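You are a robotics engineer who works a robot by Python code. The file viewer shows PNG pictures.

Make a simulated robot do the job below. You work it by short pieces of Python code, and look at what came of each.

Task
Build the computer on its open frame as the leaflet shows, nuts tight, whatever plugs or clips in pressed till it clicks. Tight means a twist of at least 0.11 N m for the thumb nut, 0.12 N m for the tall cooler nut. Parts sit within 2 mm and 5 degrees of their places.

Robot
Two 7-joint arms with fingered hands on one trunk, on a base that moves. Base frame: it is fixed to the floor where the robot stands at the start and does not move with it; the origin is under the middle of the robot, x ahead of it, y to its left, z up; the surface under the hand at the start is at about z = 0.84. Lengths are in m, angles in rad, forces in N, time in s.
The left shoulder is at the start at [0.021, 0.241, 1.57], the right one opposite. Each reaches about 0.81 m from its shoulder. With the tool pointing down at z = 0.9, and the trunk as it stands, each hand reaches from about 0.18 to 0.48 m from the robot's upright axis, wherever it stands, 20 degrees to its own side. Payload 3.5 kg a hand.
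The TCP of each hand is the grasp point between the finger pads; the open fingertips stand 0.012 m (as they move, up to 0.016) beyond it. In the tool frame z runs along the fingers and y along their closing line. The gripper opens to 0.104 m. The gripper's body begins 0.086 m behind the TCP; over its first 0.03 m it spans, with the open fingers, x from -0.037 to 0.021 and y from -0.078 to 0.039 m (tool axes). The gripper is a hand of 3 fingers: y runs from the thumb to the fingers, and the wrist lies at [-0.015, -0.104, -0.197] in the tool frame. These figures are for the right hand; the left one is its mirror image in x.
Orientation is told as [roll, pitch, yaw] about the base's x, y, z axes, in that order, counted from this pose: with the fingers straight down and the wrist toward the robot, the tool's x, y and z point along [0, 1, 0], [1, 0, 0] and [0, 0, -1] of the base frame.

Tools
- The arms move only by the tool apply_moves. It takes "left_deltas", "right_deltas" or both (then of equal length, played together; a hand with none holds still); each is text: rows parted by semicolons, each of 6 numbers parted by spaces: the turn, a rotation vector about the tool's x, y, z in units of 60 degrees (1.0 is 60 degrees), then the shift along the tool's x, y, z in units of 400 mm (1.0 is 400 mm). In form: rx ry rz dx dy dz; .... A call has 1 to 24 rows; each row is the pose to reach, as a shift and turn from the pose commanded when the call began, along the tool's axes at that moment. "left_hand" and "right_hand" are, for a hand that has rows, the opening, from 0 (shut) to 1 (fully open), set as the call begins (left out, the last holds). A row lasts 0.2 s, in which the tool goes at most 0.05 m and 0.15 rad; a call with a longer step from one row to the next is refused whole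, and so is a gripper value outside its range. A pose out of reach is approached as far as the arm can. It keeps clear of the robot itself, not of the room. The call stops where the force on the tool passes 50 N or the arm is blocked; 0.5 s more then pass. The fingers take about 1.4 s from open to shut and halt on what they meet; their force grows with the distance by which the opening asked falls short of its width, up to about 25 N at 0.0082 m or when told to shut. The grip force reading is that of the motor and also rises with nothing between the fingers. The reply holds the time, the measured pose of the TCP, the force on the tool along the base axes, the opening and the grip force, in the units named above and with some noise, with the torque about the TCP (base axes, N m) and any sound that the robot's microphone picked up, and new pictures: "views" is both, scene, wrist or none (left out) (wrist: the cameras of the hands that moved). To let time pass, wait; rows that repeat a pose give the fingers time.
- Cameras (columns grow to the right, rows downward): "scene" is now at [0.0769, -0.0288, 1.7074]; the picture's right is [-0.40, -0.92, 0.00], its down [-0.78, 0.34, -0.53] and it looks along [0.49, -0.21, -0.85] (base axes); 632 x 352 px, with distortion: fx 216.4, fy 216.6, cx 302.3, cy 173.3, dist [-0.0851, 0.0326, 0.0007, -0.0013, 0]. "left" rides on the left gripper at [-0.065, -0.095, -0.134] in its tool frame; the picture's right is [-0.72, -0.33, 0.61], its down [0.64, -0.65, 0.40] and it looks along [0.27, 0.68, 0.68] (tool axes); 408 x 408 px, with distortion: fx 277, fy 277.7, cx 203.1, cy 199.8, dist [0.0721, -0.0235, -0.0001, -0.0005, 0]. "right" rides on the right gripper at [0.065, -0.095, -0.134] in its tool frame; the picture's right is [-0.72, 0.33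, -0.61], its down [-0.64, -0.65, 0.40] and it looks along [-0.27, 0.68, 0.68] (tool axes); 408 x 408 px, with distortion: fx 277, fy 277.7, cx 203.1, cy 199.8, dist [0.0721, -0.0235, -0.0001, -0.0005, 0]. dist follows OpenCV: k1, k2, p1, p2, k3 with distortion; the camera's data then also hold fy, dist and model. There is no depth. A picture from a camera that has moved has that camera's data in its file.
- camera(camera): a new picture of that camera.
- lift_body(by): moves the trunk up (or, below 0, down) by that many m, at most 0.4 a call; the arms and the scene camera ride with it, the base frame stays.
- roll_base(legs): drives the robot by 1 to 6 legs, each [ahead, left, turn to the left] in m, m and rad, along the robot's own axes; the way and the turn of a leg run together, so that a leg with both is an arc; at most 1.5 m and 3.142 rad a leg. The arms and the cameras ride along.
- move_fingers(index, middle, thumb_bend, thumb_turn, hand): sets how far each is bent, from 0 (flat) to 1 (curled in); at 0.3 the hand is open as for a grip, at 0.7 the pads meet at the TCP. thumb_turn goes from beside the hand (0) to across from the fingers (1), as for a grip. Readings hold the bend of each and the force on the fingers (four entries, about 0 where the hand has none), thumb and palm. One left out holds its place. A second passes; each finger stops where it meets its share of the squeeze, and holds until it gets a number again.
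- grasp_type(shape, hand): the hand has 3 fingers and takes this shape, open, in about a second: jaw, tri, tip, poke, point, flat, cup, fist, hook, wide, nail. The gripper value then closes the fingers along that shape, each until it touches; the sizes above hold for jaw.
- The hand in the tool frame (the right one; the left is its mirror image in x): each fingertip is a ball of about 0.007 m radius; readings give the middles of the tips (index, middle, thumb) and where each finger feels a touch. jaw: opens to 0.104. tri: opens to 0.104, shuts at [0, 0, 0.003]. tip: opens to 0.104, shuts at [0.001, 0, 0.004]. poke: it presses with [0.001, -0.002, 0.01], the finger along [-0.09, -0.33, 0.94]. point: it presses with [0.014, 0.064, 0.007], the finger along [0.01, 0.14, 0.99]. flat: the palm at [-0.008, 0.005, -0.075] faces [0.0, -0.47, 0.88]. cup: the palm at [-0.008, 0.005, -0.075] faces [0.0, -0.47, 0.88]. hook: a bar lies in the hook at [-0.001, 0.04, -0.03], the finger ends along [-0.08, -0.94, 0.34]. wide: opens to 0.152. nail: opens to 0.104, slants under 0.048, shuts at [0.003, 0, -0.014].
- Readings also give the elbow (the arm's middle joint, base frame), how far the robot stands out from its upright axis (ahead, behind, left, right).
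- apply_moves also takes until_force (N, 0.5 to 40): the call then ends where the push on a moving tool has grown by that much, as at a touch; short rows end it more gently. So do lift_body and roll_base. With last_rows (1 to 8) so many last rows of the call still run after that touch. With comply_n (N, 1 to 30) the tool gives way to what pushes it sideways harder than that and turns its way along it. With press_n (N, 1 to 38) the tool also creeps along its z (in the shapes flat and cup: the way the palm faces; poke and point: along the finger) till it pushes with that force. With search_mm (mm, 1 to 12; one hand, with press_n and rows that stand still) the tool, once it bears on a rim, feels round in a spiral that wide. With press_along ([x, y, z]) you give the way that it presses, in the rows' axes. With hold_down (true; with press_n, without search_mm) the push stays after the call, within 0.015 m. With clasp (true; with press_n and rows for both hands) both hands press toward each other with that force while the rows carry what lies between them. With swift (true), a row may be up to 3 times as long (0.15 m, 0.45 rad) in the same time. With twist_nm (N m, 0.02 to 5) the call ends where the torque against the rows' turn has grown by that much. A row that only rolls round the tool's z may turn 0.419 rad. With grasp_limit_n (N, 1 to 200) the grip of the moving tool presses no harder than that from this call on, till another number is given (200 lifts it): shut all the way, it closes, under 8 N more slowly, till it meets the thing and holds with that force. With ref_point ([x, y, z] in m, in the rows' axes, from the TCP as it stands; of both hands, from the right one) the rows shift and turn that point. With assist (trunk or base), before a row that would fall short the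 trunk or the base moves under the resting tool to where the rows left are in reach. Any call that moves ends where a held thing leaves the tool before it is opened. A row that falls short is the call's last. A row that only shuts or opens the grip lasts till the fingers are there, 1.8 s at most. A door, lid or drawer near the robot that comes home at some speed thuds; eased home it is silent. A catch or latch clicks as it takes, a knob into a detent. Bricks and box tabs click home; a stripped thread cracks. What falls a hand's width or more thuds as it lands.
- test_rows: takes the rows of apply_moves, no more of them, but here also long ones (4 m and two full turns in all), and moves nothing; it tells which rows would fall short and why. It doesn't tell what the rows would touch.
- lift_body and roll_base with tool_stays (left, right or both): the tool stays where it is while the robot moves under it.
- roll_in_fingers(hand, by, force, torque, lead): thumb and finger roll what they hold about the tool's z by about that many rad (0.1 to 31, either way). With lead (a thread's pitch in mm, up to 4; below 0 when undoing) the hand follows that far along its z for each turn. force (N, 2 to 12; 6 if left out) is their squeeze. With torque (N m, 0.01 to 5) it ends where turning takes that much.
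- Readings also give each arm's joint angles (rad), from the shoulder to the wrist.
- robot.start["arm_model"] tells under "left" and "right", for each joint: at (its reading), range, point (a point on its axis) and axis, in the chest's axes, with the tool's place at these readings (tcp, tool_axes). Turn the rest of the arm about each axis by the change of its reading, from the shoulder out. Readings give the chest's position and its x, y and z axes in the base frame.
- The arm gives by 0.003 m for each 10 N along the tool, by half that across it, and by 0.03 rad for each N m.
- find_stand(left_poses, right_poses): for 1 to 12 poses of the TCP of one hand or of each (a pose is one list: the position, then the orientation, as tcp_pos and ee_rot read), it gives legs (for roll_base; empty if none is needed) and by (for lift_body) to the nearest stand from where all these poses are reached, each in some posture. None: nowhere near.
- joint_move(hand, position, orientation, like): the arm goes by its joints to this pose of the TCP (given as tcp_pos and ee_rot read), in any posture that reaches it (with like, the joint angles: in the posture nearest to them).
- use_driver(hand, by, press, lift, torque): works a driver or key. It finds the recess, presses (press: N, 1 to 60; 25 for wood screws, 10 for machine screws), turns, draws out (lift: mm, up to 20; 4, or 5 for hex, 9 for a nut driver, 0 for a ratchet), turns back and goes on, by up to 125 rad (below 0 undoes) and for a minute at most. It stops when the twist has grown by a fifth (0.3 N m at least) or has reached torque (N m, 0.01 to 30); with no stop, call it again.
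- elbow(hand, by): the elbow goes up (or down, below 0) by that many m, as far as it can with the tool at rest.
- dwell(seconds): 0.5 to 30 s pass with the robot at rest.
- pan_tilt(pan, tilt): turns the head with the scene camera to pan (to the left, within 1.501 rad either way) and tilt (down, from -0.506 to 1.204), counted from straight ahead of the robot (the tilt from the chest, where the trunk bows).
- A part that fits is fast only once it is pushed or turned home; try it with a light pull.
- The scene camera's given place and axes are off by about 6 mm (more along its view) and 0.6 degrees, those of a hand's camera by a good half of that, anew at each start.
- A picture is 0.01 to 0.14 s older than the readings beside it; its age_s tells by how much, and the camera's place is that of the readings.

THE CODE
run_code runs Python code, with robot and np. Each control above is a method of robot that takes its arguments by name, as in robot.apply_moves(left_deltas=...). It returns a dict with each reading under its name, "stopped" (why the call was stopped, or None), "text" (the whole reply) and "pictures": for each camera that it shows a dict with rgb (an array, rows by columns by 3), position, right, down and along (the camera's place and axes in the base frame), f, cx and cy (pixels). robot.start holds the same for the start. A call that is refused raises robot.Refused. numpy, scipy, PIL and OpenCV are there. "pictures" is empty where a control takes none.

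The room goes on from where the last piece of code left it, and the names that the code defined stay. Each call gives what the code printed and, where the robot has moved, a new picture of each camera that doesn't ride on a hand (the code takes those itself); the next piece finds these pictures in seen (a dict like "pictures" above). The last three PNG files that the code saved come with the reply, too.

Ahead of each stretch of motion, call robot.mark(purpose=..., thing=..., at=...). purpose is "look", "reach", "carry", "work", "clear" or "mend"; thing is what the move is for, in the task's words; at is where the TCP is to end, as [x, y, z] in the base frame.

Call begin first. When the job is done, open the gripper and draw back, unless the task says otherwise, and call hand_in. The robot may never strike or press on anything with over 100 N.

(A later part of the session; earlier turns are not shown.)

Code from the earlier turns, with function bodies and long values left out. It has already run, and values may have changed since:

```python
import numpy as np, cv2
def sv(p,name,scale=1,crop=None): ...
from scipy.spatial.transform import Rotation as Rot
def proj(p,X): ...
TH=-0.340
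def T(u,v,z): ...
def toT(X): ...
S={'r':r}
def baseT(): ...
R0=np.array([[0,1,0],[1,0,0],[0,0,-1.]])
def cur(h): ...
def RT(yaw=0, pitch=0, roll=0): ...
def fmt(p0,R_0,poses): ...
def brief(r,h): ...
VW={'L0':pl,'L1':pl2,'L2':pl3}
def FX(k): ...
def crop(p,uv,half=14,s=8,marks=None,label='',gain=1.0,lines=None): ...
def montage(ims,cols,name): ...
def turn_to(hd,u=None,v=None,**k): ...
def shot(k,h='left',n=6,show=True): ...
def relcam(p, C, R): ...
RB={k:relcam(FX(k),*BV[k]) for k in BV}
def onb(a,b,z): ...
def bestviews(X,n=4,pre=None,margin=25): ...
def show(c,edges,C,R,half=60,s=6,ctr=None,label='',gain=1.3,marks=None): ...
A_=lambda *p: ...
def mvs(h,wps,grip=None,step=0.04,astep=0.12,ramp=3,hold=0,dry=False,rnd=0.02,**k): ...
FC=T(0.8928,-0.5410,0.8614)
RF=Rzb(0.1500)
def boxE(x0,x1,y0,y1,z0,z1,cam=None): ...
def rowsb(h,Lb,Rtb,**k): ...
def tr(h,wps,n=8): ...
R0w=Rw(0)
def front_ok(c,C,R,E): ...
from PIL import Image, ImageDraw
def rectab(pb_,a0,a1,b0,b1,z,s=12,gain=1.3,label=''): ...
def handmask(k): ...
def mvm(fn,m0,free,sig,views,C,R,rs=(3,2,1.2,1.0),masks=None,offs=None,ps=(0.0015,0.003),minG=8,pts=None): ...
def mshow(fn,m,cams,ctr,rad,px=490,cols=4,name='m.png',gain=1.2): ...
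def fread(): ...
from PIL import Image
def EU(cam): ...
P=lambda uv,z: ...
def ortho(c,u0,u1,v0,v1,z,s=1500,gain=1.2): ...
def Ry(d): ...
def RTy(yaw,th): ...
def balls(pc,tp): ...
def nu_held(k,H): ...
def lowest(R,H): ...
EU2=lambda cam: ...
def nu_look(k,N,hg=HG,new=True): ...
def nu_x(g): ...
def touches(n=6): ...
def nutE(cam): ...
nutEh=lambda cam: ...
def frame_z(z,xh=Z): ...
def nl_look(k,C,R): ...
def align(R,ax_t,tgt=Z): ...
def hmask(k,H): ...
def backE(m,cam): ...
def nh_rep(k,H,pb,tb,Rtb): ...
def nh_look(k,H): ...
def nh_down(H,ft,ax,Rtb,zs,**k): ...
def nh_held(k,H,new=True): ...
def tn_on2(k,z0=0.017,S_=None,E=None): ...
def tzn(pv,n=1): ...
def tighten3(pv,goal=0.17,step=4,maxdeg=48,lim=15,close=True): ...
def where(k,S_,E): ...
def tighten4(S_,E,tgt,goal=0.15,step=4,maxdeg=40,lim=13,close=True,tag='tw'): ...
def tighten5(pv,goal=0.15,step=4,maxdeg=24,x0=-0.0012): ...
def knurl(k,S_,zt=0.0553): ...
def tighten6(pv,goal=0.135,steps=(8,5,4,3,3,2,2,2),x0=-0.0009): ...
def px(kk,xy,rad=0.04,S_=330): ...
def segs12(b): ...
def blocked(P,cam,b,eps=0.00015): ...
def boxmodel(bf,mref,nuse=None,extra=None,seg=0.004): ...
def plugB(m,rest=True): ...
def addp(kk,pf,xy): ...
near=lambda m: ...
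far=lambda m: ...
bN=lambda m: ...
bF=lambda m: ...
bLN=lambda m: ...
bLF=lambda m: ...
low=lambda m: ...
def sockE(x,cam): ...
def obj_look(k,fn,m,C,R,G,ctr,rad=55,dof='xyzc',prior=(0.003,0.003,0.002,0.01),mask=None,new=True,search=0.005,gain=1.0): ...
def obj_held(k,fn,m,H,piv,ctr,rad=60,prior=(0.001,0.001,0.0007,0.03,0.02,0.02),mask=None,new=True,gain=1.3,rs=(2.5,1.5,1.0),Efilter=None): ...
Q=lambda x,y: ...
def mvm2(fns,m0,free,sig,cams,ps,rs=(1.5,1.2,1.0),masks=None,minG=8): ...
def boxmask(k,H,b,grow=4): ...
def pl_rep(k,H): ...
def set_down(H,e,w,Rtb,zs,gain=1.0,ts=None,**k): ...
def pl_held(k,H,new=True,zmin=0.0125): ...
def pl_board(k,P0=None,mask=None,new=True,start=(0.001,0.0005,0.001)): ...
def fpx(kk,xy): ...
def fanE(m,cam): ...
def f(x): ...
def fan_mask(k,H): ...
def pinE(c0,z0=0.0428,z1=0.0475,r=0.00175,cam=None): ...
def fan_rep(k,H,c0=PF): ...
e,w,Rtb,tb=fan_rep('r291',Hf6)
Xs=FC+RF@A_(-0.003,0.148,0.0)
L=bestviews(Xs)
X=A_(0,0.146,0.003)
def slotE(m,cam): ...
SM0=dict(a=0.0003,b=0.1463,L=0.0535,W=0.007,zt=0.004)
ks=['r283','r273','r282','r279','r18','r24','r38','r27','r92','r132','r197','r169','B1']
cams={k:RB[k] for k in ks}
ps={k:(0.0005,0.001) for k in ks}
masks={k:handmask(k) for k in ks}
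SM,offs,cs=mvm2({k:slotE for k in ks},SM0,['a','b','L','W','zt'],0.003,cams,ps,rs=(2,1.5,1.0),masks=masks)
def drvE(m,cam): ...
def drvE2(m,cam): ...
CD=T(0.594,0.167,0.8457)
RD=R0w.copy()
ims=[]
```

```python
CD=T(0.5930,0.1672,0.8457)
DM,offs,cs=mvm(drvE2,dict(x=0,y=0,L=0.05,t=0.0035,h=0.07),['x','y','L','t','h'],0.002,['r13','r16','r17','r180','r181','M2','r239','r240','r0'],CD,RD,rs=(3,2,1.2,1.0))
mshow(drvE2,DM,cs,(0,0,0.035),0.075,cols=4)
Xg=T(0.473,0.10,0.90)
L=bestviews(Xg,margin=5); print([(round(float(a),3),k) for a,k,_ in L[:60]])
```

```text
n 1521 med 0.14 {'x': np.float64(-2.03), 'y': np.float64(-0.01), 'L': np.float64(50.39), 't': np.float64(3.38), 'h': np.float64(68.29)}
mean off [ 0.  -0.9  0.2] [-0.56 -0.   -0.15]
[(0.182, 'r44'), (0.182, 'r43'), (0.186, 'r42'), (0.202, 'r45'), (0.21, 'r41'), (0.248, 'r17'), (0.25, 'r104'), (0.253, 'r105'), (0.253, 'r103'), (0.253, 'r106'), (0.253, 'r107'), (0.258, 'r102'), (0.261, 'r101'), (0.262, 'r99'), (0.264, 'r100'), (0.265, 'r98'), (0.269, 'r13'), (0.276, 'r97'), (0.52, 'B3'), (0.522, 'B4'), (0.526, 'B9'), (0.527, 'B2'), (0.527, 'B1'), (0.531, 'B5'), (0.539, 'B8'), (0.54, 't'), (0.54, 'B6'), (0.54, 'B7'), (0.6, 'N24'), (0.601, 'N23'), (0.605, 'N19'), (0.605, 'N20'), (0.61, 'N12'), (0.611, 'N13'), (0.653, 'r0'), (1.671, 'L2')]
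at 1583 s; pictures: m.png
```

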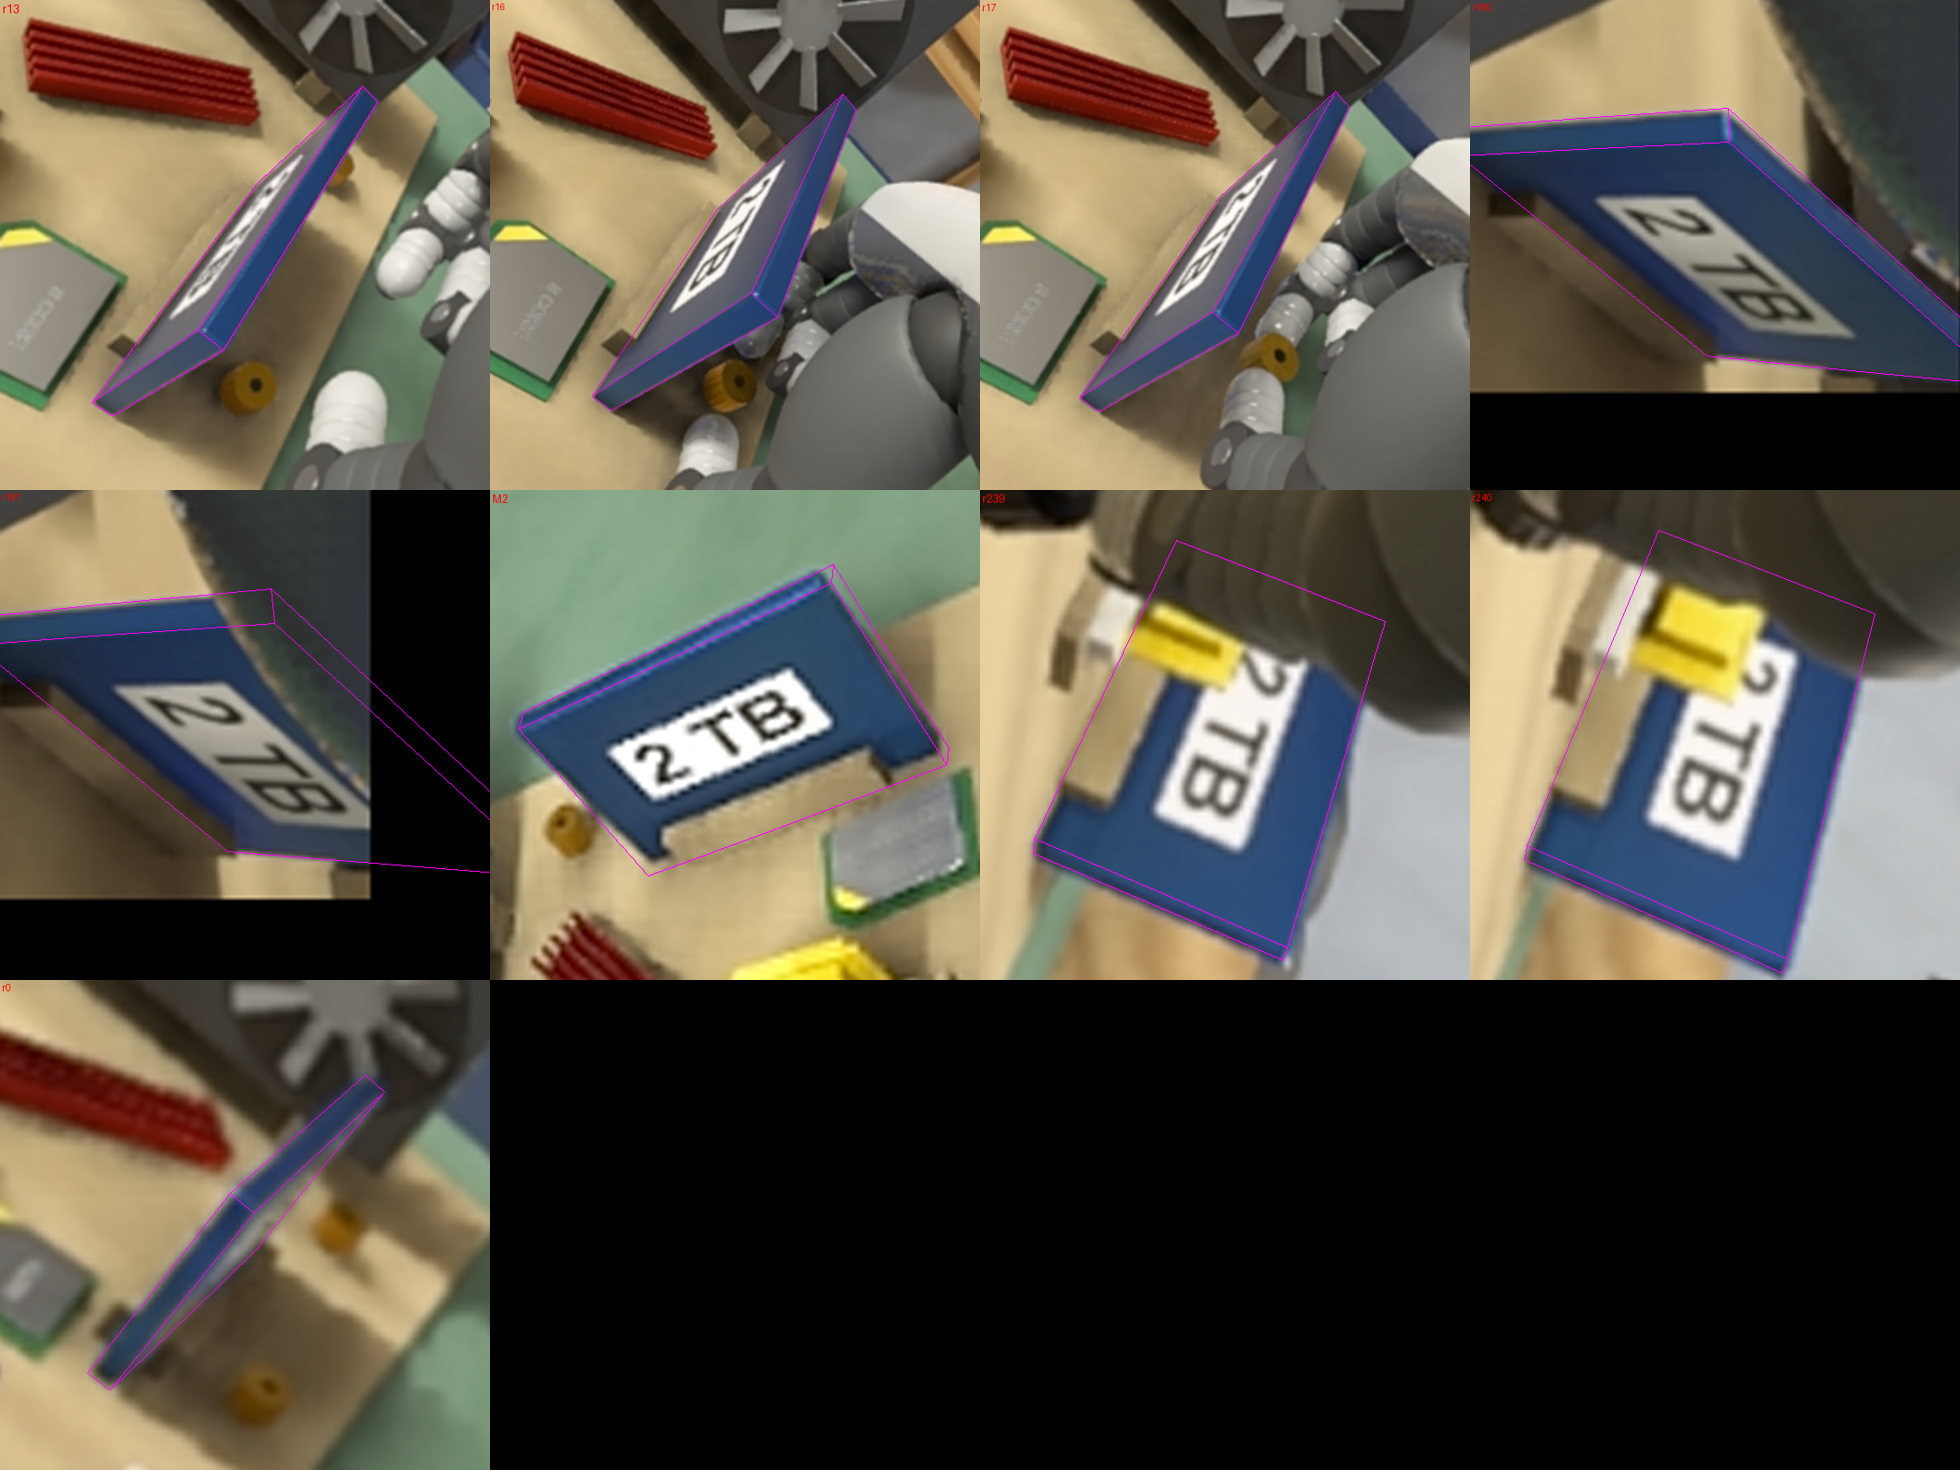

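```python
DM=dict(L=0.050,t=0.0035,h=0.0695); CD=T(0.5912,0.1672,0.8457); Gd=A_(0,0,0.0695-0.011)
p,R=cur('right')
robot.mark(purpose='clear',thing='fan',at=list(map(float,p+A_(0,0,0.035))))
r=rowsb('right',[(-0.3,-0.6,2),(-0.3,-1.2,3.3),(-0.3,-1.2,3.5),(-0.3,-1.2,3.5),(-0.3,-1.2,8),(-0.3,-1.2,22),(-0.3,-1.2,38)],Rtb,grip=1.0); fread()
shot('r292','right',n=8,show=False); sv(VW['r292'],'a.png',2.5)
pd=CD+Gd+A_(0,0,0.004)
wps=[(T(0.86,-0.45,0.956),RT(97)),(T(0.82,-0.30,0.95),RT(94)),(T(0.70,-0.03,0.948),RT(91)),(pd+A_(0,0,0.036),RT(90))]
print(mvs('right',wps,dry=True,step=0.045)); print(tr('right',wps+[(pd,RT(90))]))
```

```text
right T [ 0.8599 -0.5384  0.9492] F [ 0.3  0.2 -0.6] w 0.0989 gf 0.0 | stop: None | right joints allow a turn about the tool's z of: [0.0, 0.0]
['right_wrist_force: [0.4, 0.1, -0.6]', 'right_ft_torque: [-0.02, 0.02, -0.02]', 'right_gripper_width: 0.0989', 'right_finger_force: 0.0', 'right_finger forces: [0.0, 0.0, 0.0, 0.0, 0.1, 0.0]', 'right_fingertips: [[0.0054, 0.0583, 0.003], [-0.0109, 0.0589, 0.0037], [0.0003, -0.0599, 0.0023]]']
rows 19 max step 0.045 0.020 right hand would fall short: row 19 (row 19: joint 3 at its end (1 is at the shoulder); short by 0.006 m and 0.0 rad; the last pose is in reach with the trunk moved by -0.05 m; with assist the robot looks for a place from which the rows are in reach)
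False
(11, 'right hand would fall short: row 11 (row 11: joint 3 at its end (1 is at the shoulder); short by 0.016 m and 0.0 rad; the last pose is in reach with the trunk moved by -0.1 m; with assist the robot looks for a place from which the rows are in reach)\nright fingertips at the last pose, as now bent (ba')
at 1585 s; pictures: scene, a.png
```

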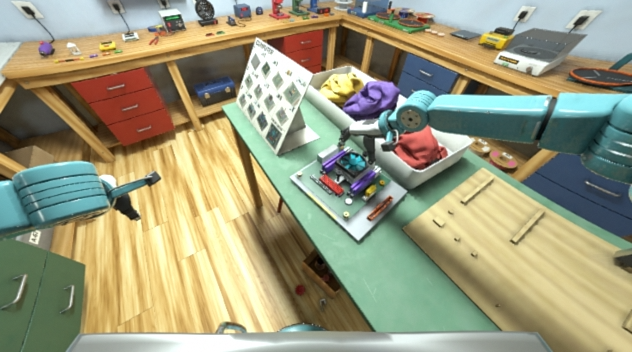

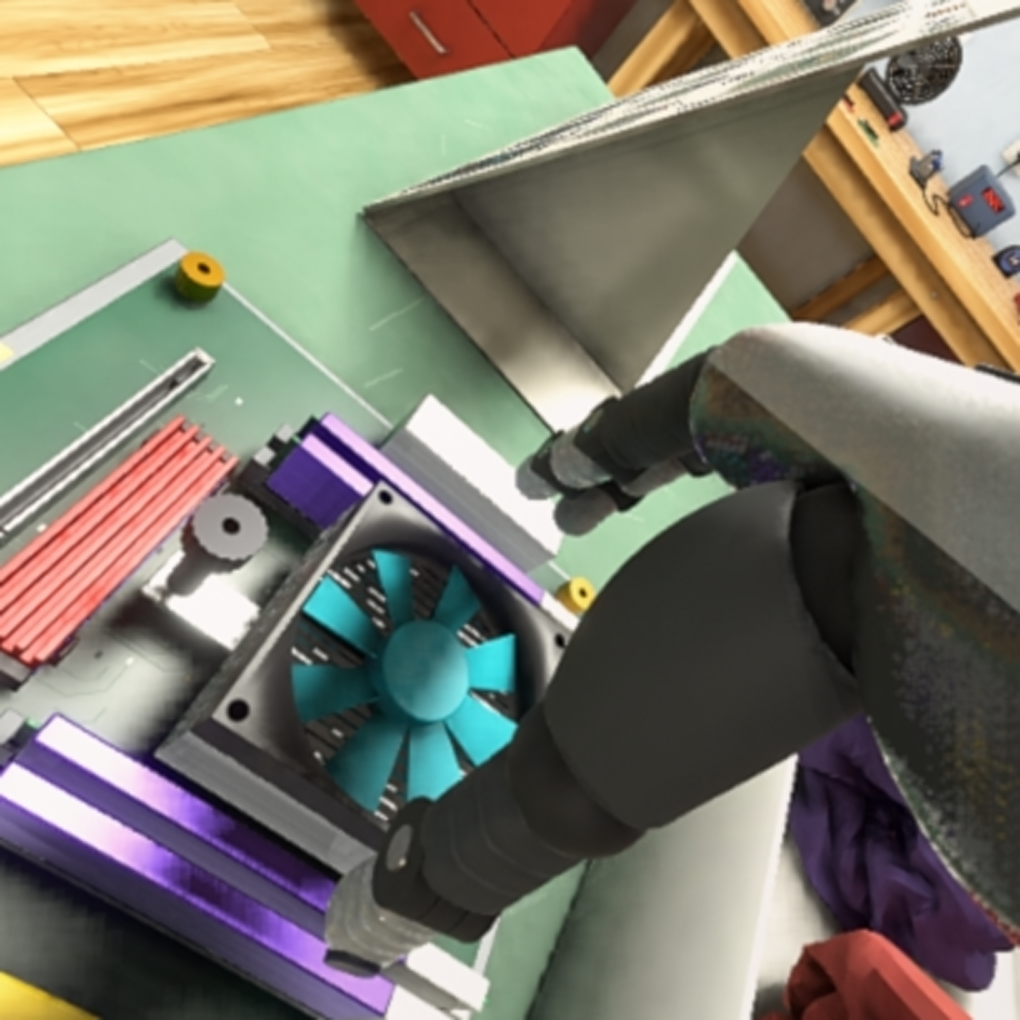

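```python
ks=['r44','r41','r17','r104','r97','r126','r127','r63','r135','r143','r152','B3']
ims=[]
for k in ks:
    c=FX(k); print(k,toT(c['position']).round(3),proj(c,Xg).round(0),end=' | ')
    im=Image.fromarray(np.clip(255*(c['rgb']/255.)**0.7,0,255).astype(np.uint8)).resize((490,490),Image.LANCZOS); ImageDraw.Draw(im).text((5,5),k,fill='red'); ims.append(im)
montage(ims,4,'a.png')
```

```text
r44 [0.602 0.198 0.983] [ 83. 120.] | r41 [0.606 0.219 1.011] [ 64. 149.] | r17 [0.701 0.138 0.992] [191.  12.] | r104 [0.709 0.077 0.977] [300.  80.] | r97 [0.723 0.081 1.014] [257. 111.] | r126 [0.663 0.103 1.026] [265. 245.] | r127 [0.661 0.109 0.968] [334. 215.] | r63 [0.754 0.074 1.031] [ -3316. -20589.] | r135 [0.825 0.163 1.053] [426. 499.] | r143 [0.833 0.196 1.04 ] [445. 454.] | r152 [0.832 0.2   1.011] [476. 450.] | B3 [ 0.62  -0.389  1.   ] [91. 82.] |
at 1585 s; pictures: a.png
```

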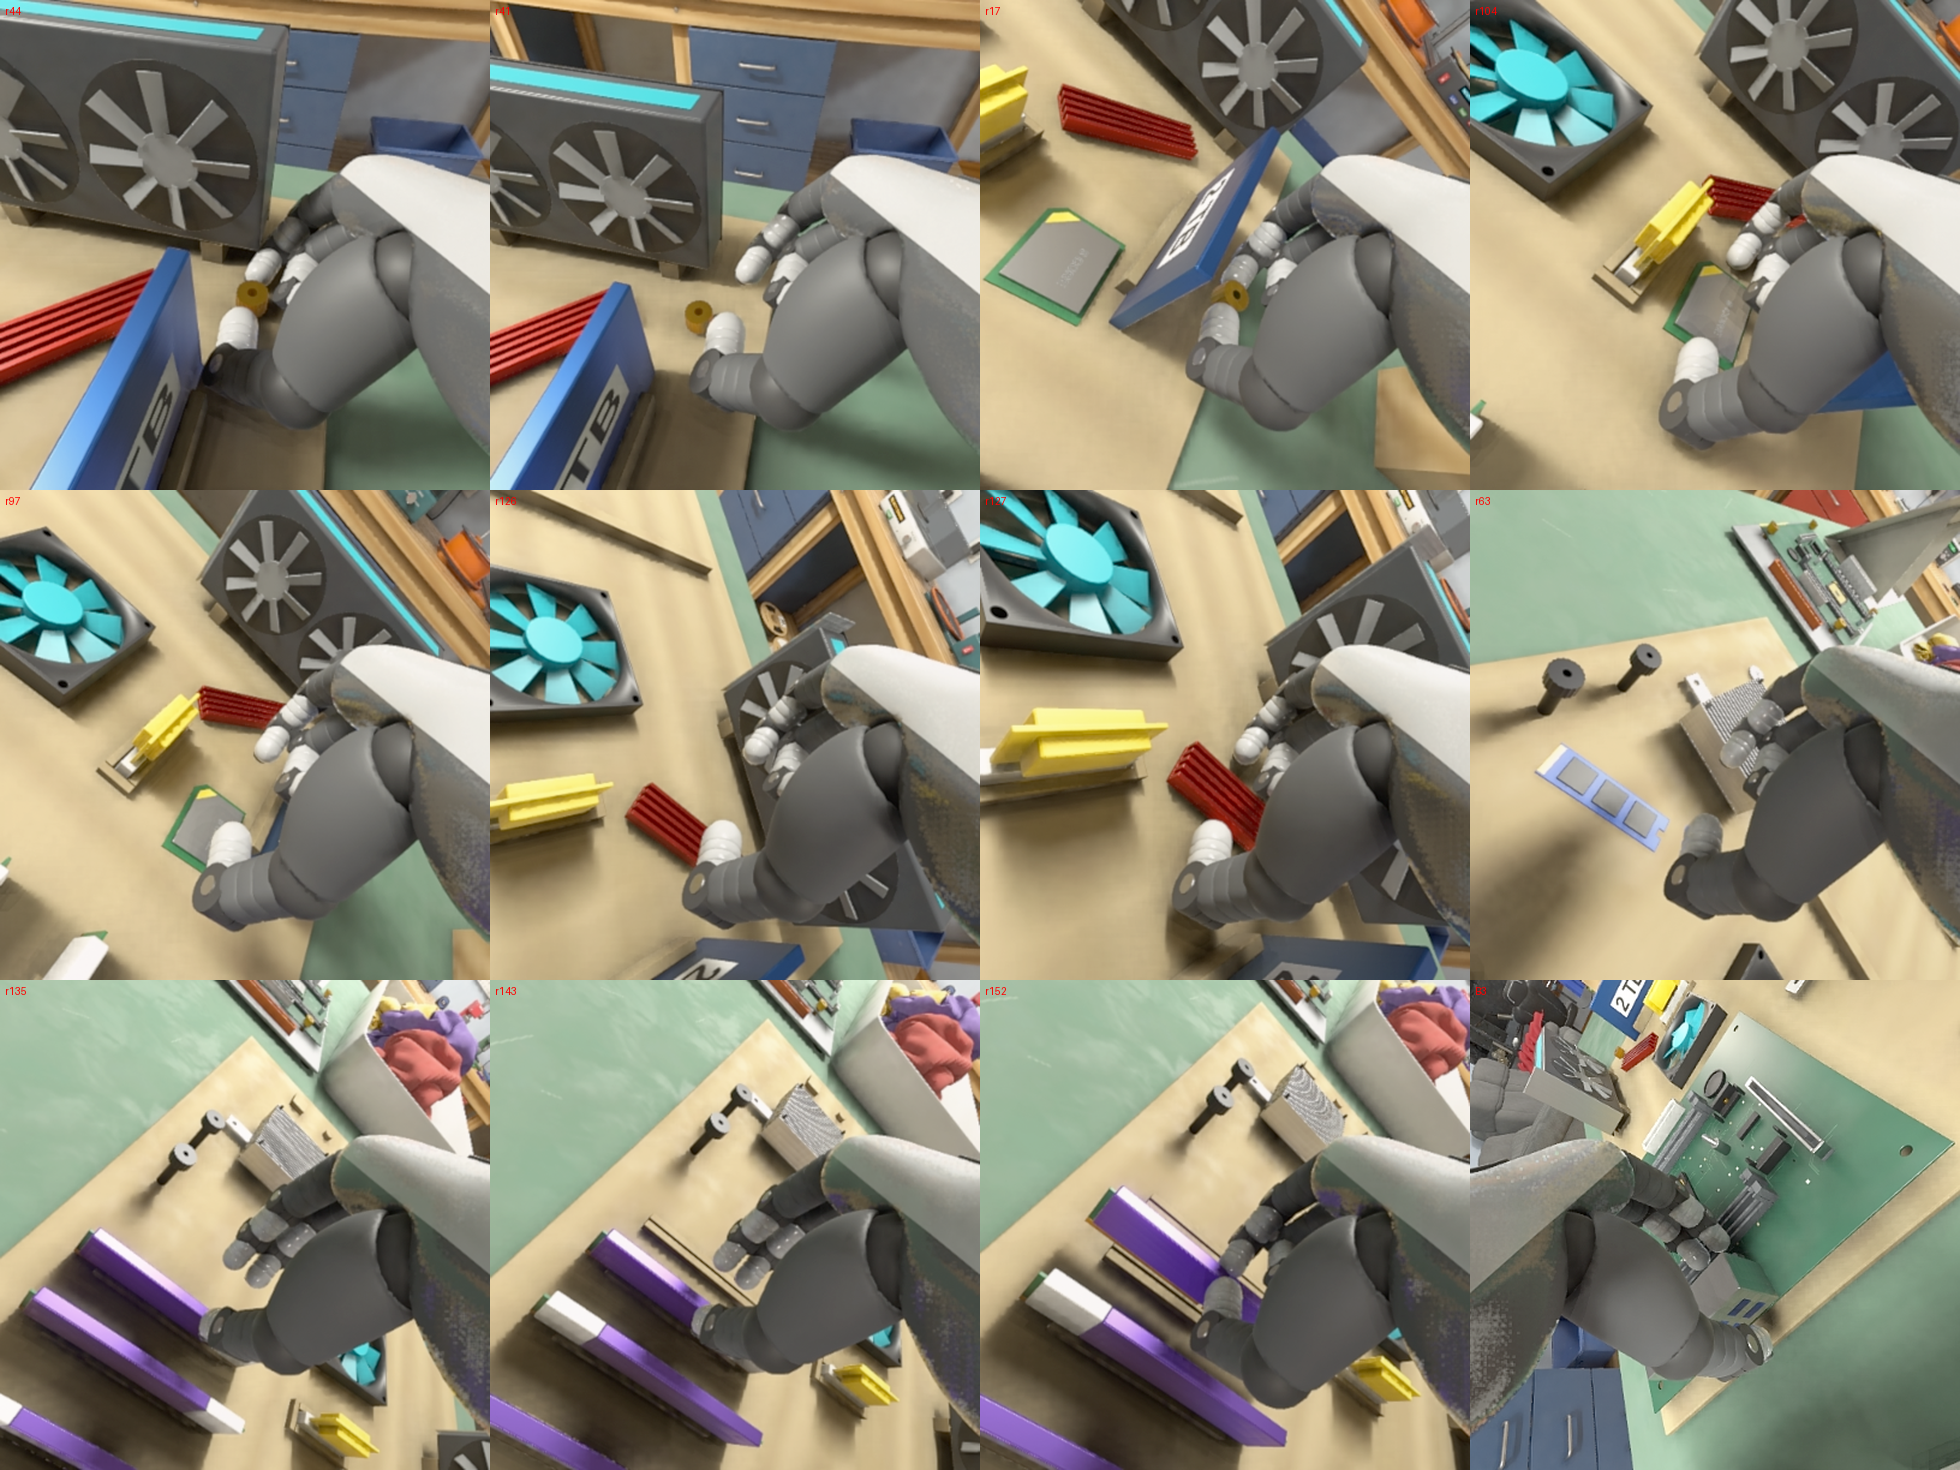

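```python
print([k for k in VW if not k.startswith('r')])
def gz(k,X,rad,px=650,g=0.6):
    c=FX(k); d=np.linalg.norm(c['position']-X); f=c['f'] if np.isscalar(c['f']) else c['f'][0]; half=max(8,int(f*rad/d)); s=max(1,int(round(px/2/half)))
    I=crop(c,proj(c,X),half,s,gain=1.0).resize((px,px),Image.LANCZOS); a=np.array(I).astype(float); I=Image.fromarray((255*(a/255)**g).astype(np.uint8)); ImageDraw.Draw(I).text((5,5),k,fill='red'); return I
Xc=T(0.47,0.08,0.875)
ks=[]
for k in VW:
    try: c=FX(k)
    except Exception: continue
    d=Xc-c['position']; 
    if d@c['along']/np.linalg.norm(d)<0.6: continue
    uv=proj(c,Xc); Hh,Ww=c['rgb'].shape[:2]
    if 0<uv[0]<Ww and 0<uv[1]<Hh: ks.append((k,toT(c['position']).round(2).tolist(),uv.round(0).tolist()))
print([x for x in ks if not x[0].startswith('r') or x[1][2]<0.97])
```

```text
['L0', 'L1', 'L2', 'R0', 'R1', 'R2', 'R3', 'R4', 'A1', 'A2', 'F1', 'M1', 'M2', 'B1', 'B2', 'B3', 'B4', 'B5', 'B6', 'B7', 'B8', 't', 'B9', 'B10', 'B11', 'B12', 'B13', 'B14', 'B15', 'B16', 'B17', 'B18', 'B19', 'B20', 'B21', 'B22', 'B23', 'B24', 'B25', 'B26', 'G1', 'N1', 'N2', 'N3', 'N4', 'N5', 'N6', 'N7', 'N8', 'N9', 'N10', 'N11', 'N12', 'N13', 'N14', 'N15', 'N16', 'N17', 'N18', 'N19', 'N20', 'N21', 'N22', 'N23', 'N24', 'N250', 'N251', 'N26', 'S1', 'S2', 'S3', 'S4', 'S5', 'S6', 'N1a', 'N1b', 'N1c', 'N1d', 'N1e', 'N1f', 'N1g', 'N1h', 'N1i', 'N1j', 'N1k', 'N1l', 'N1m', 'N1n', 'N1o0', 'N1o1', 'N1o2', 'N1o3', 'N1p', 'N1q', 'N1r', 'N1s', 'N1t', 'N1u', 'tw0', 'tw1', 'tw2', 'tw3', 'tw4', 'tw5', 'N1v', 's1', 'Lp', 's67', 'Lv1']
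[('L2', [1.31, -1.31, 1.21], [77.0, 80.0]), ('A1', [0.89, -0.53, 1.21], [74.0, 245.0]), ('A2', [0.89, -0.53, 1.22], [75.0, 245.0]), ('F1', [0.97, -0.71, 1.13], [49.0, 171.0]), ('M1', [0.81, -0.32, 1.16], [261.0, 26.0]), ('M2', [0.79, -0.14, 1.15], [171.0, 187.0]), ('B1', [0.59, -0.39, 1.06], [130.0, 112.0]), ('B2', [0.59, -0.39, 1.05], [124.0, 106.0]), ('B3', [0.62, -0.39, 1.0], [107.0, 97.0]), ('B4', [0.62, -0.39, 1.01], [113.0, 102.0]), ('B5', [0.62, -0.4, 1.0], [135.0, 114.0]), ('B6', [0.62, -0.41, 1.0], [152.0, 123.0]), ('B7', [0.62, -0.41, 1.0], [152.0, 123.0]), ('B8', [0.62, -0.41, 1.0], [152.0, 123.0]), ('t', [0.62, -0.41, 1.0], [152.0, 123.0]), ('B9', [0.62, -0.4, 0.99], [107.0, 113.0]), ('N12', [0.99, -0.21, 0.96], [227.0, 71.0]), ('N13', [1.0, -0.21, 0.96], [227.0, 71.0]), ('N19', [1.0, -0.2, 0.97], [233.0, 51.0]), ('N20', [1.0, -0.2, 0.97], [233.0, 52.0]), ('N23', [0.99, -0.19, 0.97], [234.0, 44.0]), ('N24', [0.99, -0.19, 0.97], [232.0, 44.0]), ('r239', [0.83, -0.21, 0.91], [225.0, 218.0]), ('r240', [0.84, -0.23, 0.89], [235.0, 228.0]), ('r241', [0.84, -0.23, 0.89], [235.0, 228.0])]
at 1585 s; pictures: none, as the robot has not moved
```

```python
montage([gz(k,Xc+A_(0,0,0.015),0.11) for k in ['N12','N13','N19','N24','B1','B3','B7','M2','r126']],3,'a.png')
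c=seen['scene']; print(proj(c,Xc))
```

```text
[698.5874 295.189 ]
at 1585 s; pictures: a.png
```

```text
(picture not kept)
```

```python
CG=T(0.473,0.10,0.8457); RG=R0w.copy()
def circX(x,y,z,r,n=16): 
    P=[A_(x,y+r*np.cos(t),z+r*np.sin(t)) for t in np.linspace(0,2*np.pi,n+1)]; return list(zip(P[:-1],P[1:]))
def gpuE(m,cam):
    E=boxE(m['x0'],m['x1'],m['y0'],m['y1'],m['z0'],m['z1'],cam)
    if cam[2]>m['z1']:
        P=[A_(x,y,m['z1']+m['sz']) for x,y in((m['sx0'],m['sy0']),(m['sx1'],m['sy0']),(m['sx1'],m['sy1']),(m['sx0'],m['sy1']))]; E+=list(zip(P,P[1:]+P[:1]))
    E+=circX(m['x1']+m['fx'],m['f0'],m['fz'],m['fr'])+circX(m['x1']+m['fx'],m['f1'],m['fz'],m['fr'])
    return E
GM=dict(x0=-0.013,x1=0.013,y0=-0.081,y1=0.084,z0=0.0163,z1=0.1053,sz=0.0003,sx0=-0.006,sx1=0.007,sy0=-0.073,sy1=0.076,f0=-0.040,f1=0.043,fz=0.058,fr=0.037,fx=0.0003)
ks=['r41','r44','r17','r13','r97','r104','r126','r127','N12','B1','B3','M2']
mshow(gpuE,GM,{k:relcam(FX(k),CG,RG) for k in ks},(0,0,0.06),0.11,gain=1.5)
```

```text
at 1585 s; pictures: m.png
```

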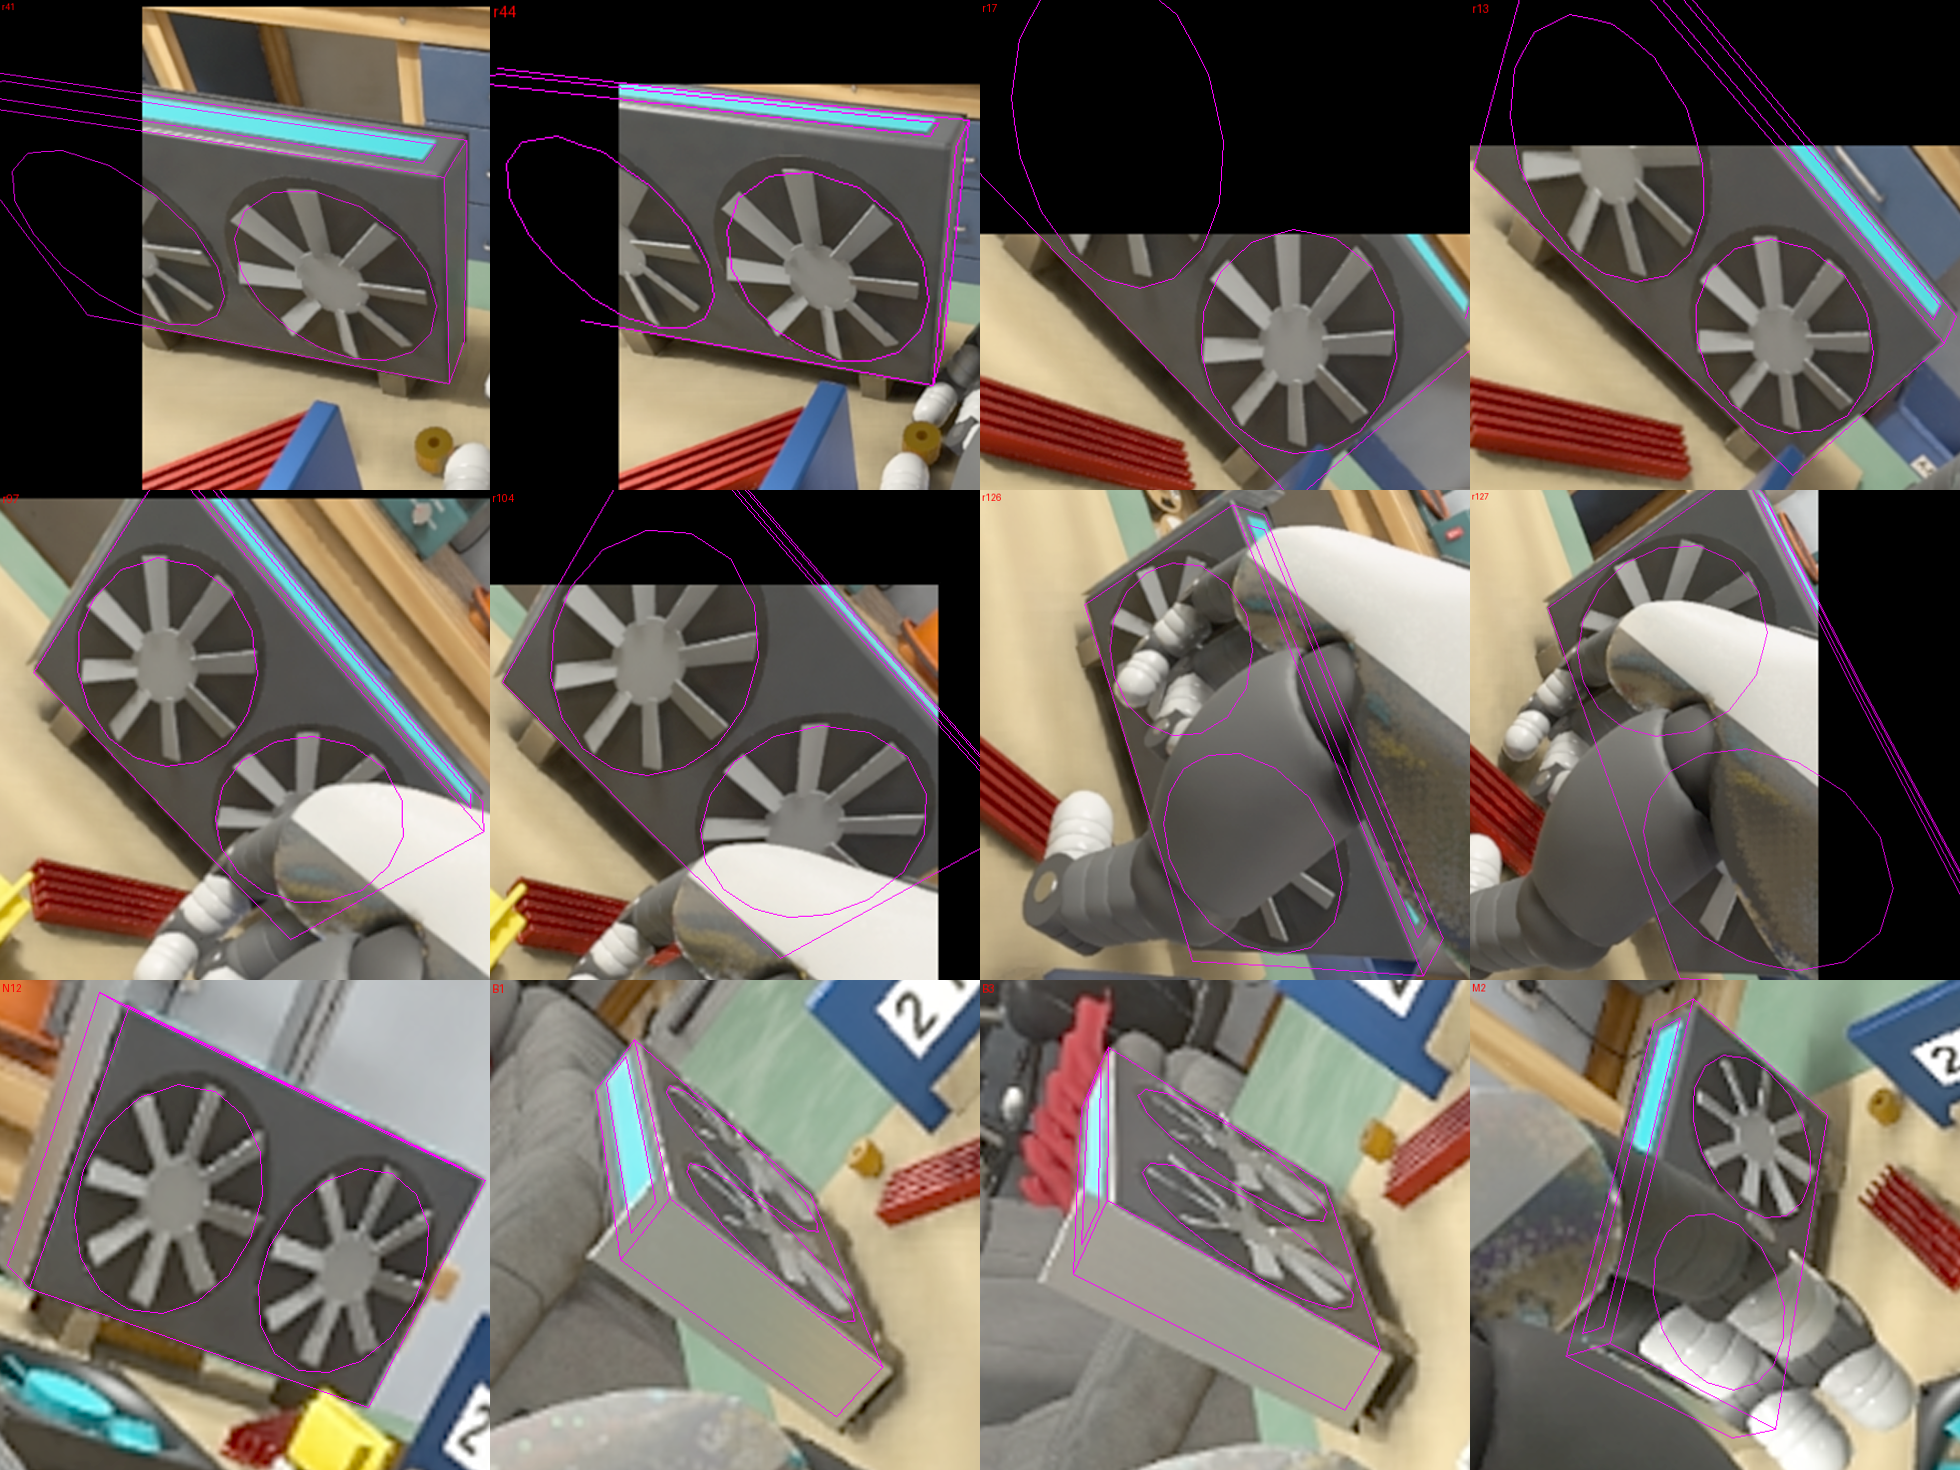

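```python
def gpuB(m): return [(m['x0'],m['x1'],m['y0'],m['y1'],m['z0'],m['z1']),(m['bx0'],m['bx1'],m['by'],m['by']+0.001,m['bz0'],m['bz1'])]
def gpuX(m,cam):
    E=[]
    if cam[2]>m['z1']+0.02:
        P=[A_(x,y,m['z1']+m['sz']) for x,y in((m['sx0'],m['sy0']),(m['sx1'],m['sy0']),(m['sx1'],m['sy1']),(m['sx0'],m['sy1']))]; E+=list(zip(P,P[1:]+P[:1]))
    if cam[0]>0.05: E+=circX(m['x1']+m['fx'],m['f0'],m['fz'],m['fr'],24)+circX(m['x1']+m['fx'],m['f1'],m['fz'],m['fr'],24)
    return E
GM.update(y1=0.083,fr=0.0395,fz=0.0605,f0=-0.0395,f1=0.0425,bx0=-0.016,bx1=0.011,by=-0.0845,bz0=0.0158,bz1=0.1125)
gfn=boxmodel(gpuB,dict(GM),extra=gpuX)
ks=['r41','r44','r17','r13','r97','r104','r126','r127','N12','N19','B1','B3','B7','M2','r99','r45']
free=['x0','x1','y0','y1','z0','z1','sx0','sx1','sy0','sy1','f0','f1','fz','fr','bx0','bx1','by','bz0','bz1']
GM1,offs,cs=mvm(gfn,GM,free,0.003,ks,CG,RG,rs=(3,2,1.5,1.0),minG=5)
mshow(gfn,GM1,cs,(0,0,0.06),0.11,gain=1.5)
```

```text
n 9703 med 0.19 {'x0': np.float64(-13.69), 'x1': np.float64(11.59), 'y0': np.float64(-82.63), 'y1': np.float64(83.26), 'z0': np.float64(14.45), 'z1': np.float64(104.75), 'sx0': np.float64(-12.45), 'sx1': np.float64(2.01), 'sy0': np.float64(-75.23), 'sy1': np.float64(74.36), 'f0': np.float64(-41.7), 'f1': np.float64(40.89), 'fz': np.float64(59.42), 'fr': np.float64(39.43), 'bx0': np.float64(-20.99), 'bx1': np.float64(11.66), 'by': np.float64(-83.4), 'bz0': np.float64(13.25), 'bz1': np.float64(113.43)}
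mean off [ 1.1  0.4 -0.4] [ 0.04  0.04 -0.62]
at 1585 s; pictures: m.png
```

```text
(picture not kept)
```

```python
import inspect
print([n for n in ['R2e','e2R','drive','baseT'] if n in globals()])
def pose6(p,R): return [*map(float,p),*map(float,Rot.from_matrix(R@R0.T).as_euler('xyz'))]
ps=onb(0,0.146,0) if False else FC+RF@A_(0,0.146,0)
pslot=A_(ps[0],ps[1],0.913); pg=T(0.468,0.10,0.943); pgb=FC+RF@A_(0.090,0,0.094)
D=[pose6(pd,RT(90)),pose6(pd+A_(0,0,0.04),RT(90)),pose6(pslot,RT(98.7)),pose6(pslot+A_(0,0,0.04),RT(98.7))]
G=[pose6(pg,RT(0)),pose6(pg+A_(0,0,0.04),RT(0)),pose6(pgb,RT(8.7)),pose6(pgb+A_(0,0,0.035),RT(8.7))]
for nm,P in (('D',D),('Dpick',D[:2]),('Dplace',D[2:]),('G',G),('Gpick',G[:2]),('Gplace',G[2:]),('all',D+G)):
    print(nm,robot.find_stand(right_poses=P)['text'][:300])
```

```text
['R2e', 'e2R', 'drive', 'baseT']
D legs: [[-0.075, -0.15, 0.0]]
by: 0.0
Dpick legs: [[-0.075, -0.15, 0.0]]
by: 0.0
Dplace legs: []
by: 0.0
G legs: [[0.075, -0.075, 0.0]]
by: 0.0
Gpick legs: [[0.0, -0.075, 0.0]]
by: 0.0
Gplace legs: []
by: 0.0
all legs: [[0.0, -0.075, 0.0]]
by: -0.1
at 1585 s; pictures: scene
```

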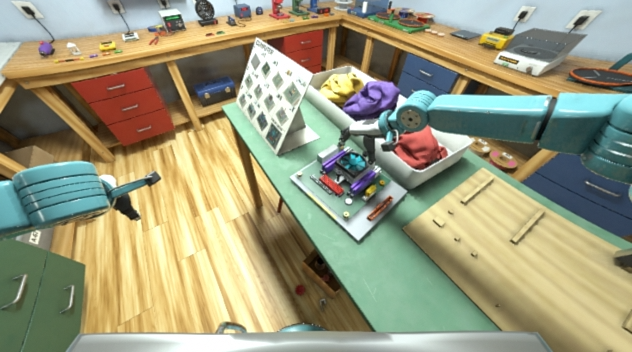

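```python
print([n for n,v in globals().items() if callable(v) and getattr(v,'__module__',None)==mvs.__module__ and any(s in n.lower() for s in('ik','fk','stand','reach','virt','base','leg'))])
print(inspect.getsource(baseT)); print(baseT())
def virt(st,p,R):
    """pose as it would lie if the robot stood at st=(u,v,heading deg,dz)"""
    b=baseT(); dh=b[2]-(np.pi+np.radians(st[2])); Q=Rot.from_rotvec([0,0,dh]).as_matrix()
    return T(b[0],b[1],0)+Q@(p-T(st[0],st[1],0))-A_(0,0,st[3]),Q@R
def trs(st,wps):
    p0,R_0=cur('right'); W=[virt(st,*w) for w in wps]
    ps_=[]
    for w in W: ps_.append(w)
    t=robot.test_rows(right_deltas=fmt(p0,R_0,ps_))['text'].split('\n')[0]; return t[:260]
pathD=[(T(0.82,-0.30,0.95),RT(94)),(T(0.70,-0.03,0.948),RT(91)),(pd+A_(0,0,0.04),RT(90)),(pd,RT(90)),(pd+A_(0,0,0.04),RT(90)),(T(0.70,-0.03,0.948),RT(92)),(T(0.80,-0.25,0.945),RT(96)),(pslot+A_(0,0,0.035),RT(98.7)),(pslot,RT(98.7)),(pslot+A_(0,0,0.04),RT(98.7))]
pathG=[(T(0.76,-0.25,0.96),RT(60)),(T(0.62,-0.05,0.975),RT(20)),(pg+A_(0,0,0.04),RT(0)),(pg,RT(0)),(pg+A_(0,0,0.03),RT(0)),(T(0.65,-0.05,0.975),RT(2)),(T(0.82,-0.20,0.975),RT(5)),(T(0.94,-0.32,0.98),RT(7)),(pgb+A_(0,0,0.028),RT(8.7)),(pgb,RT(8.7))]
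for st in [(1.299,-0.1287,58,0),(1.299,-0.1287,58,-0.1),(1.27,-0.05,58,0),(1.27,-0.05,45,0),(1.27,0.0,45,0),(1.27,0.03,58,0),(1.27,-0.05,58,-0.05)]:
    print(st,trs(st,pathD+pathG))
```

```text
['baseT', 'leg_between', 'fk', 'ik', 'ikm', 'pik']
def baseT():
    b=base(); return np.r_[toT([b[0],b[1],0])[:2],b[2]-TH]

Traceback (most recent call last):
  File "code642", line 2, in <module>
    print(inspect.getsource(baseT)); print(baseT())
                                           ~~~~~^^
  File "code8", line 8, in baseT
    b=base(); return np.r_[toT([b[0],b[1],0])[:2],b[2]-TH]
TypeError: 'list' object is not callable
at 1585 s; pictures: none, as the robot has not moved
```

```python
print([k for k in S['r'] if 'robot' in k])
def baseT():
    b=S['r']['robot x, y, heading']; return np.r_[toT([b[0],b[1],0])[:2],b[2]-TH]
print(baseT(),np.degrees(baseT()[2])%360-180)
def virt(st,p,R):
    b=baseT(); dh=b[2]-(np.pi+np.radians(st[2])); Q=Rot.from_rotvec([0,0,dh]).as_matrix()
    return T(b[0],b[1],0)+Q@(p-T(st[0],st[1],0))-A_(0,0,st[3]),Q@R
def trs(st,wps):
    p0,R_0=cur('right'); W=[virt(st,*w) for w in wps]
    return robot.test_rows(right_deltas=fmt(p0,R_0,W))['text'].split('\n')[0][:260]
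pathD=[(T(0.82,-0.30,0.95),RT(94)),(T(0.70,-0.03,0.948),RT(91)),(pd+A_(0,0,0.04),RT(90)),(pd,RT(90)),(pd+A_(0,0,0.04),RT(90)),(T(0.70,-0.03,0.948),RT(92)),(T(0.80,-0.25,0.945),RT(96)),(pslot+A_(0,0,0.035),RT(98.7)),(pslot,RT(98.7)),(pslot+A_(0,0,0.04),RT(98.7))]
pathG=[(T(0.76,-0.25,0.96),RT(60)),(T(0.62,-0.05,0.975),RT(20)),(pg+A_(0,0,0.04),RT(0)),(pg,RT(0)),(pg+A_(0,0,0.03),RT(0)),(T(0.65,-0.05,0.975),RT(2)),(T(0.82,-0.20,0.975),RT(5)),(T(0.94,-0.32,0.98),RT(7)),(pgb+A_(0,0,0.028),RT(8.7)),(pgb,RT(8.7))]
for st in [(1.299,-0.1287,58,0),(1.299,-0.1287,58,-0.1),(1.27,-0.05,58,0),(1.27,-0.05,45,0),(1.27,0.0,45,0),(1.27,0.03,58,0),(1.27,-0.05,58,-0.05)]:
    print(st,trs(st,pathD+pathG))
```

```text
['robot x, y, heading']
[ 1.2993 -0.129  -2.129 ] 58.017285416647724
(1.299, -0.1287, 58, 0) right hand would fall short: row 3, 4, 5, 17, 18, 19 (row 3: the arm is stretched; short by 0.004 m and 0.0 rad; another posture of the arm reaches the last pose; with assist the robot looks for a place from which the rows are in reach)
(1.299, -0.1287, 58, -0.1) right hand would fall short: row 17, 18, 19 (row 17: joint 4 at its end (1 is at the shoulder); short by 0.121 m and 0.017 rad; another posture of the arm reaches the last pose; with assist the robot looks for a place from which the rows are in reach)
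(1.27, -0.05, 58, 0) every row is in reach
(1.27, -0.05, 45, 0) right hand would fall short: row 19, 20 (row 19: joint 2 at its end (1 is at the shoulder); short by 0.034 m and 0.0 rad; no clear posture reaches the last pose from here; it does with the base 0.071 m ahead and 0.071 to the left; it does with the tool turned 
(1.27, 0.0, 45, 0) right hand would fall short: row 19, 20 (row 19: joint 2 at its end (1 is at the shoulder); short by 0.084 m and 0.0 rad; no clear posture reaches the last pose from here; it does with the base 0.071 m ahead and 0.071 to the left; with assist the robot looks f
(1.27, 0.03, 58, 0) right hand would fall short: row 19, 20 (row 19: joint 2 at its end (1 is at the shoulder); short by 0.039 m and 0.0 rad; the last pose is in reach with the trunk moved by -0.2 m; with assist the robot looks for a place from which the rows are in reach)
(1.27, -0.05, 58, -0.05) right hand would fall short: row 17 (row 17: joint 4 at its end (1 is at the shoulder); short by 0.099 m and 0.017 rad; another posture of the arm reaches the last pose; with assist the robot looks for a place from which the rows are in reach)
at 1585 s; pictures: scene
```

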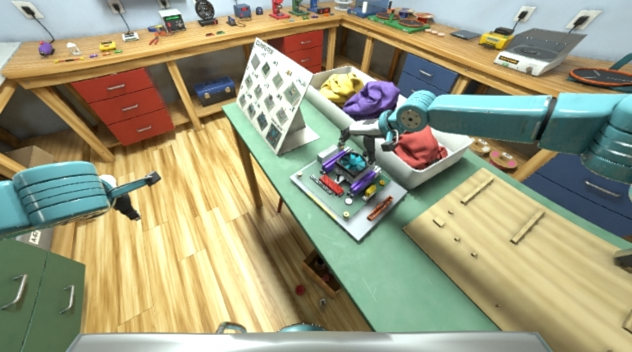

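```python
for st in [(1.275,-0.05,58,0),(1.275,-0.06,58,0),(1.275,-0.04,58,0),(1.275,-0.05,61,0)]: print(st,trs(st,pathD+pathG))
print(toT(cur('left')[0]))
```

```text
(1.275, -0.05, 58, 0) every row is in reach
(1.275, -0.06, 58, 0) every row is in reach
(1.275, -0.04, 58, 0) every row is in reach
(1.275, -0.05, 61, 0) right hand would fall short: row 17 (row 17: joint 4 at its end (1 is at the shoulder); short by 0.081 m and 0.035 rad; another posture of the arm reaches the last pose; with assist the robot looks for a place from which the rows are in reach)
[ 1.43   -0.6405  0.9907]
at 1585 s; pictures: scene
```

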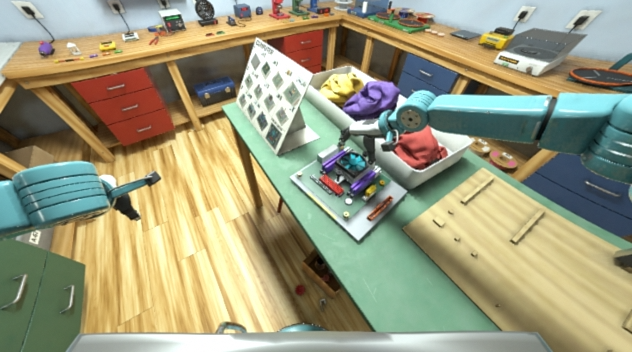

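```python
robot.mark(purpose='reach',thing='drive',at=list(map(float,pd)))
r=turn_to(58,u=1.275,v=-0.05); brief(r,'right')
shot('r293','right',n=8,show=False); sv(VW['r293'],'a.png',2.5)
wps=[(T(0.80,-0.28,0.95),RT(94)),(T(0.69,-0.02,0.948),RT(91)),(pd+A_(0,0,0.036),RT(90))]
print(mvs('right',wps,dry=True,step=0.045))
```

```text
legs [[-0.054, -0.062, -0.0]] stopped None baseT [ 1.2728 -0.05   -2.131 ]
right T [ 0.8377 -0.4601  0.9498] F [-0.8 -0.3  0.5] w 0.0989 gf 0.1 | stop: None | 
rows 18 max step 0.043 0.021 every row is in reach
True
at 1586 s; pictures: scene, a.png
```

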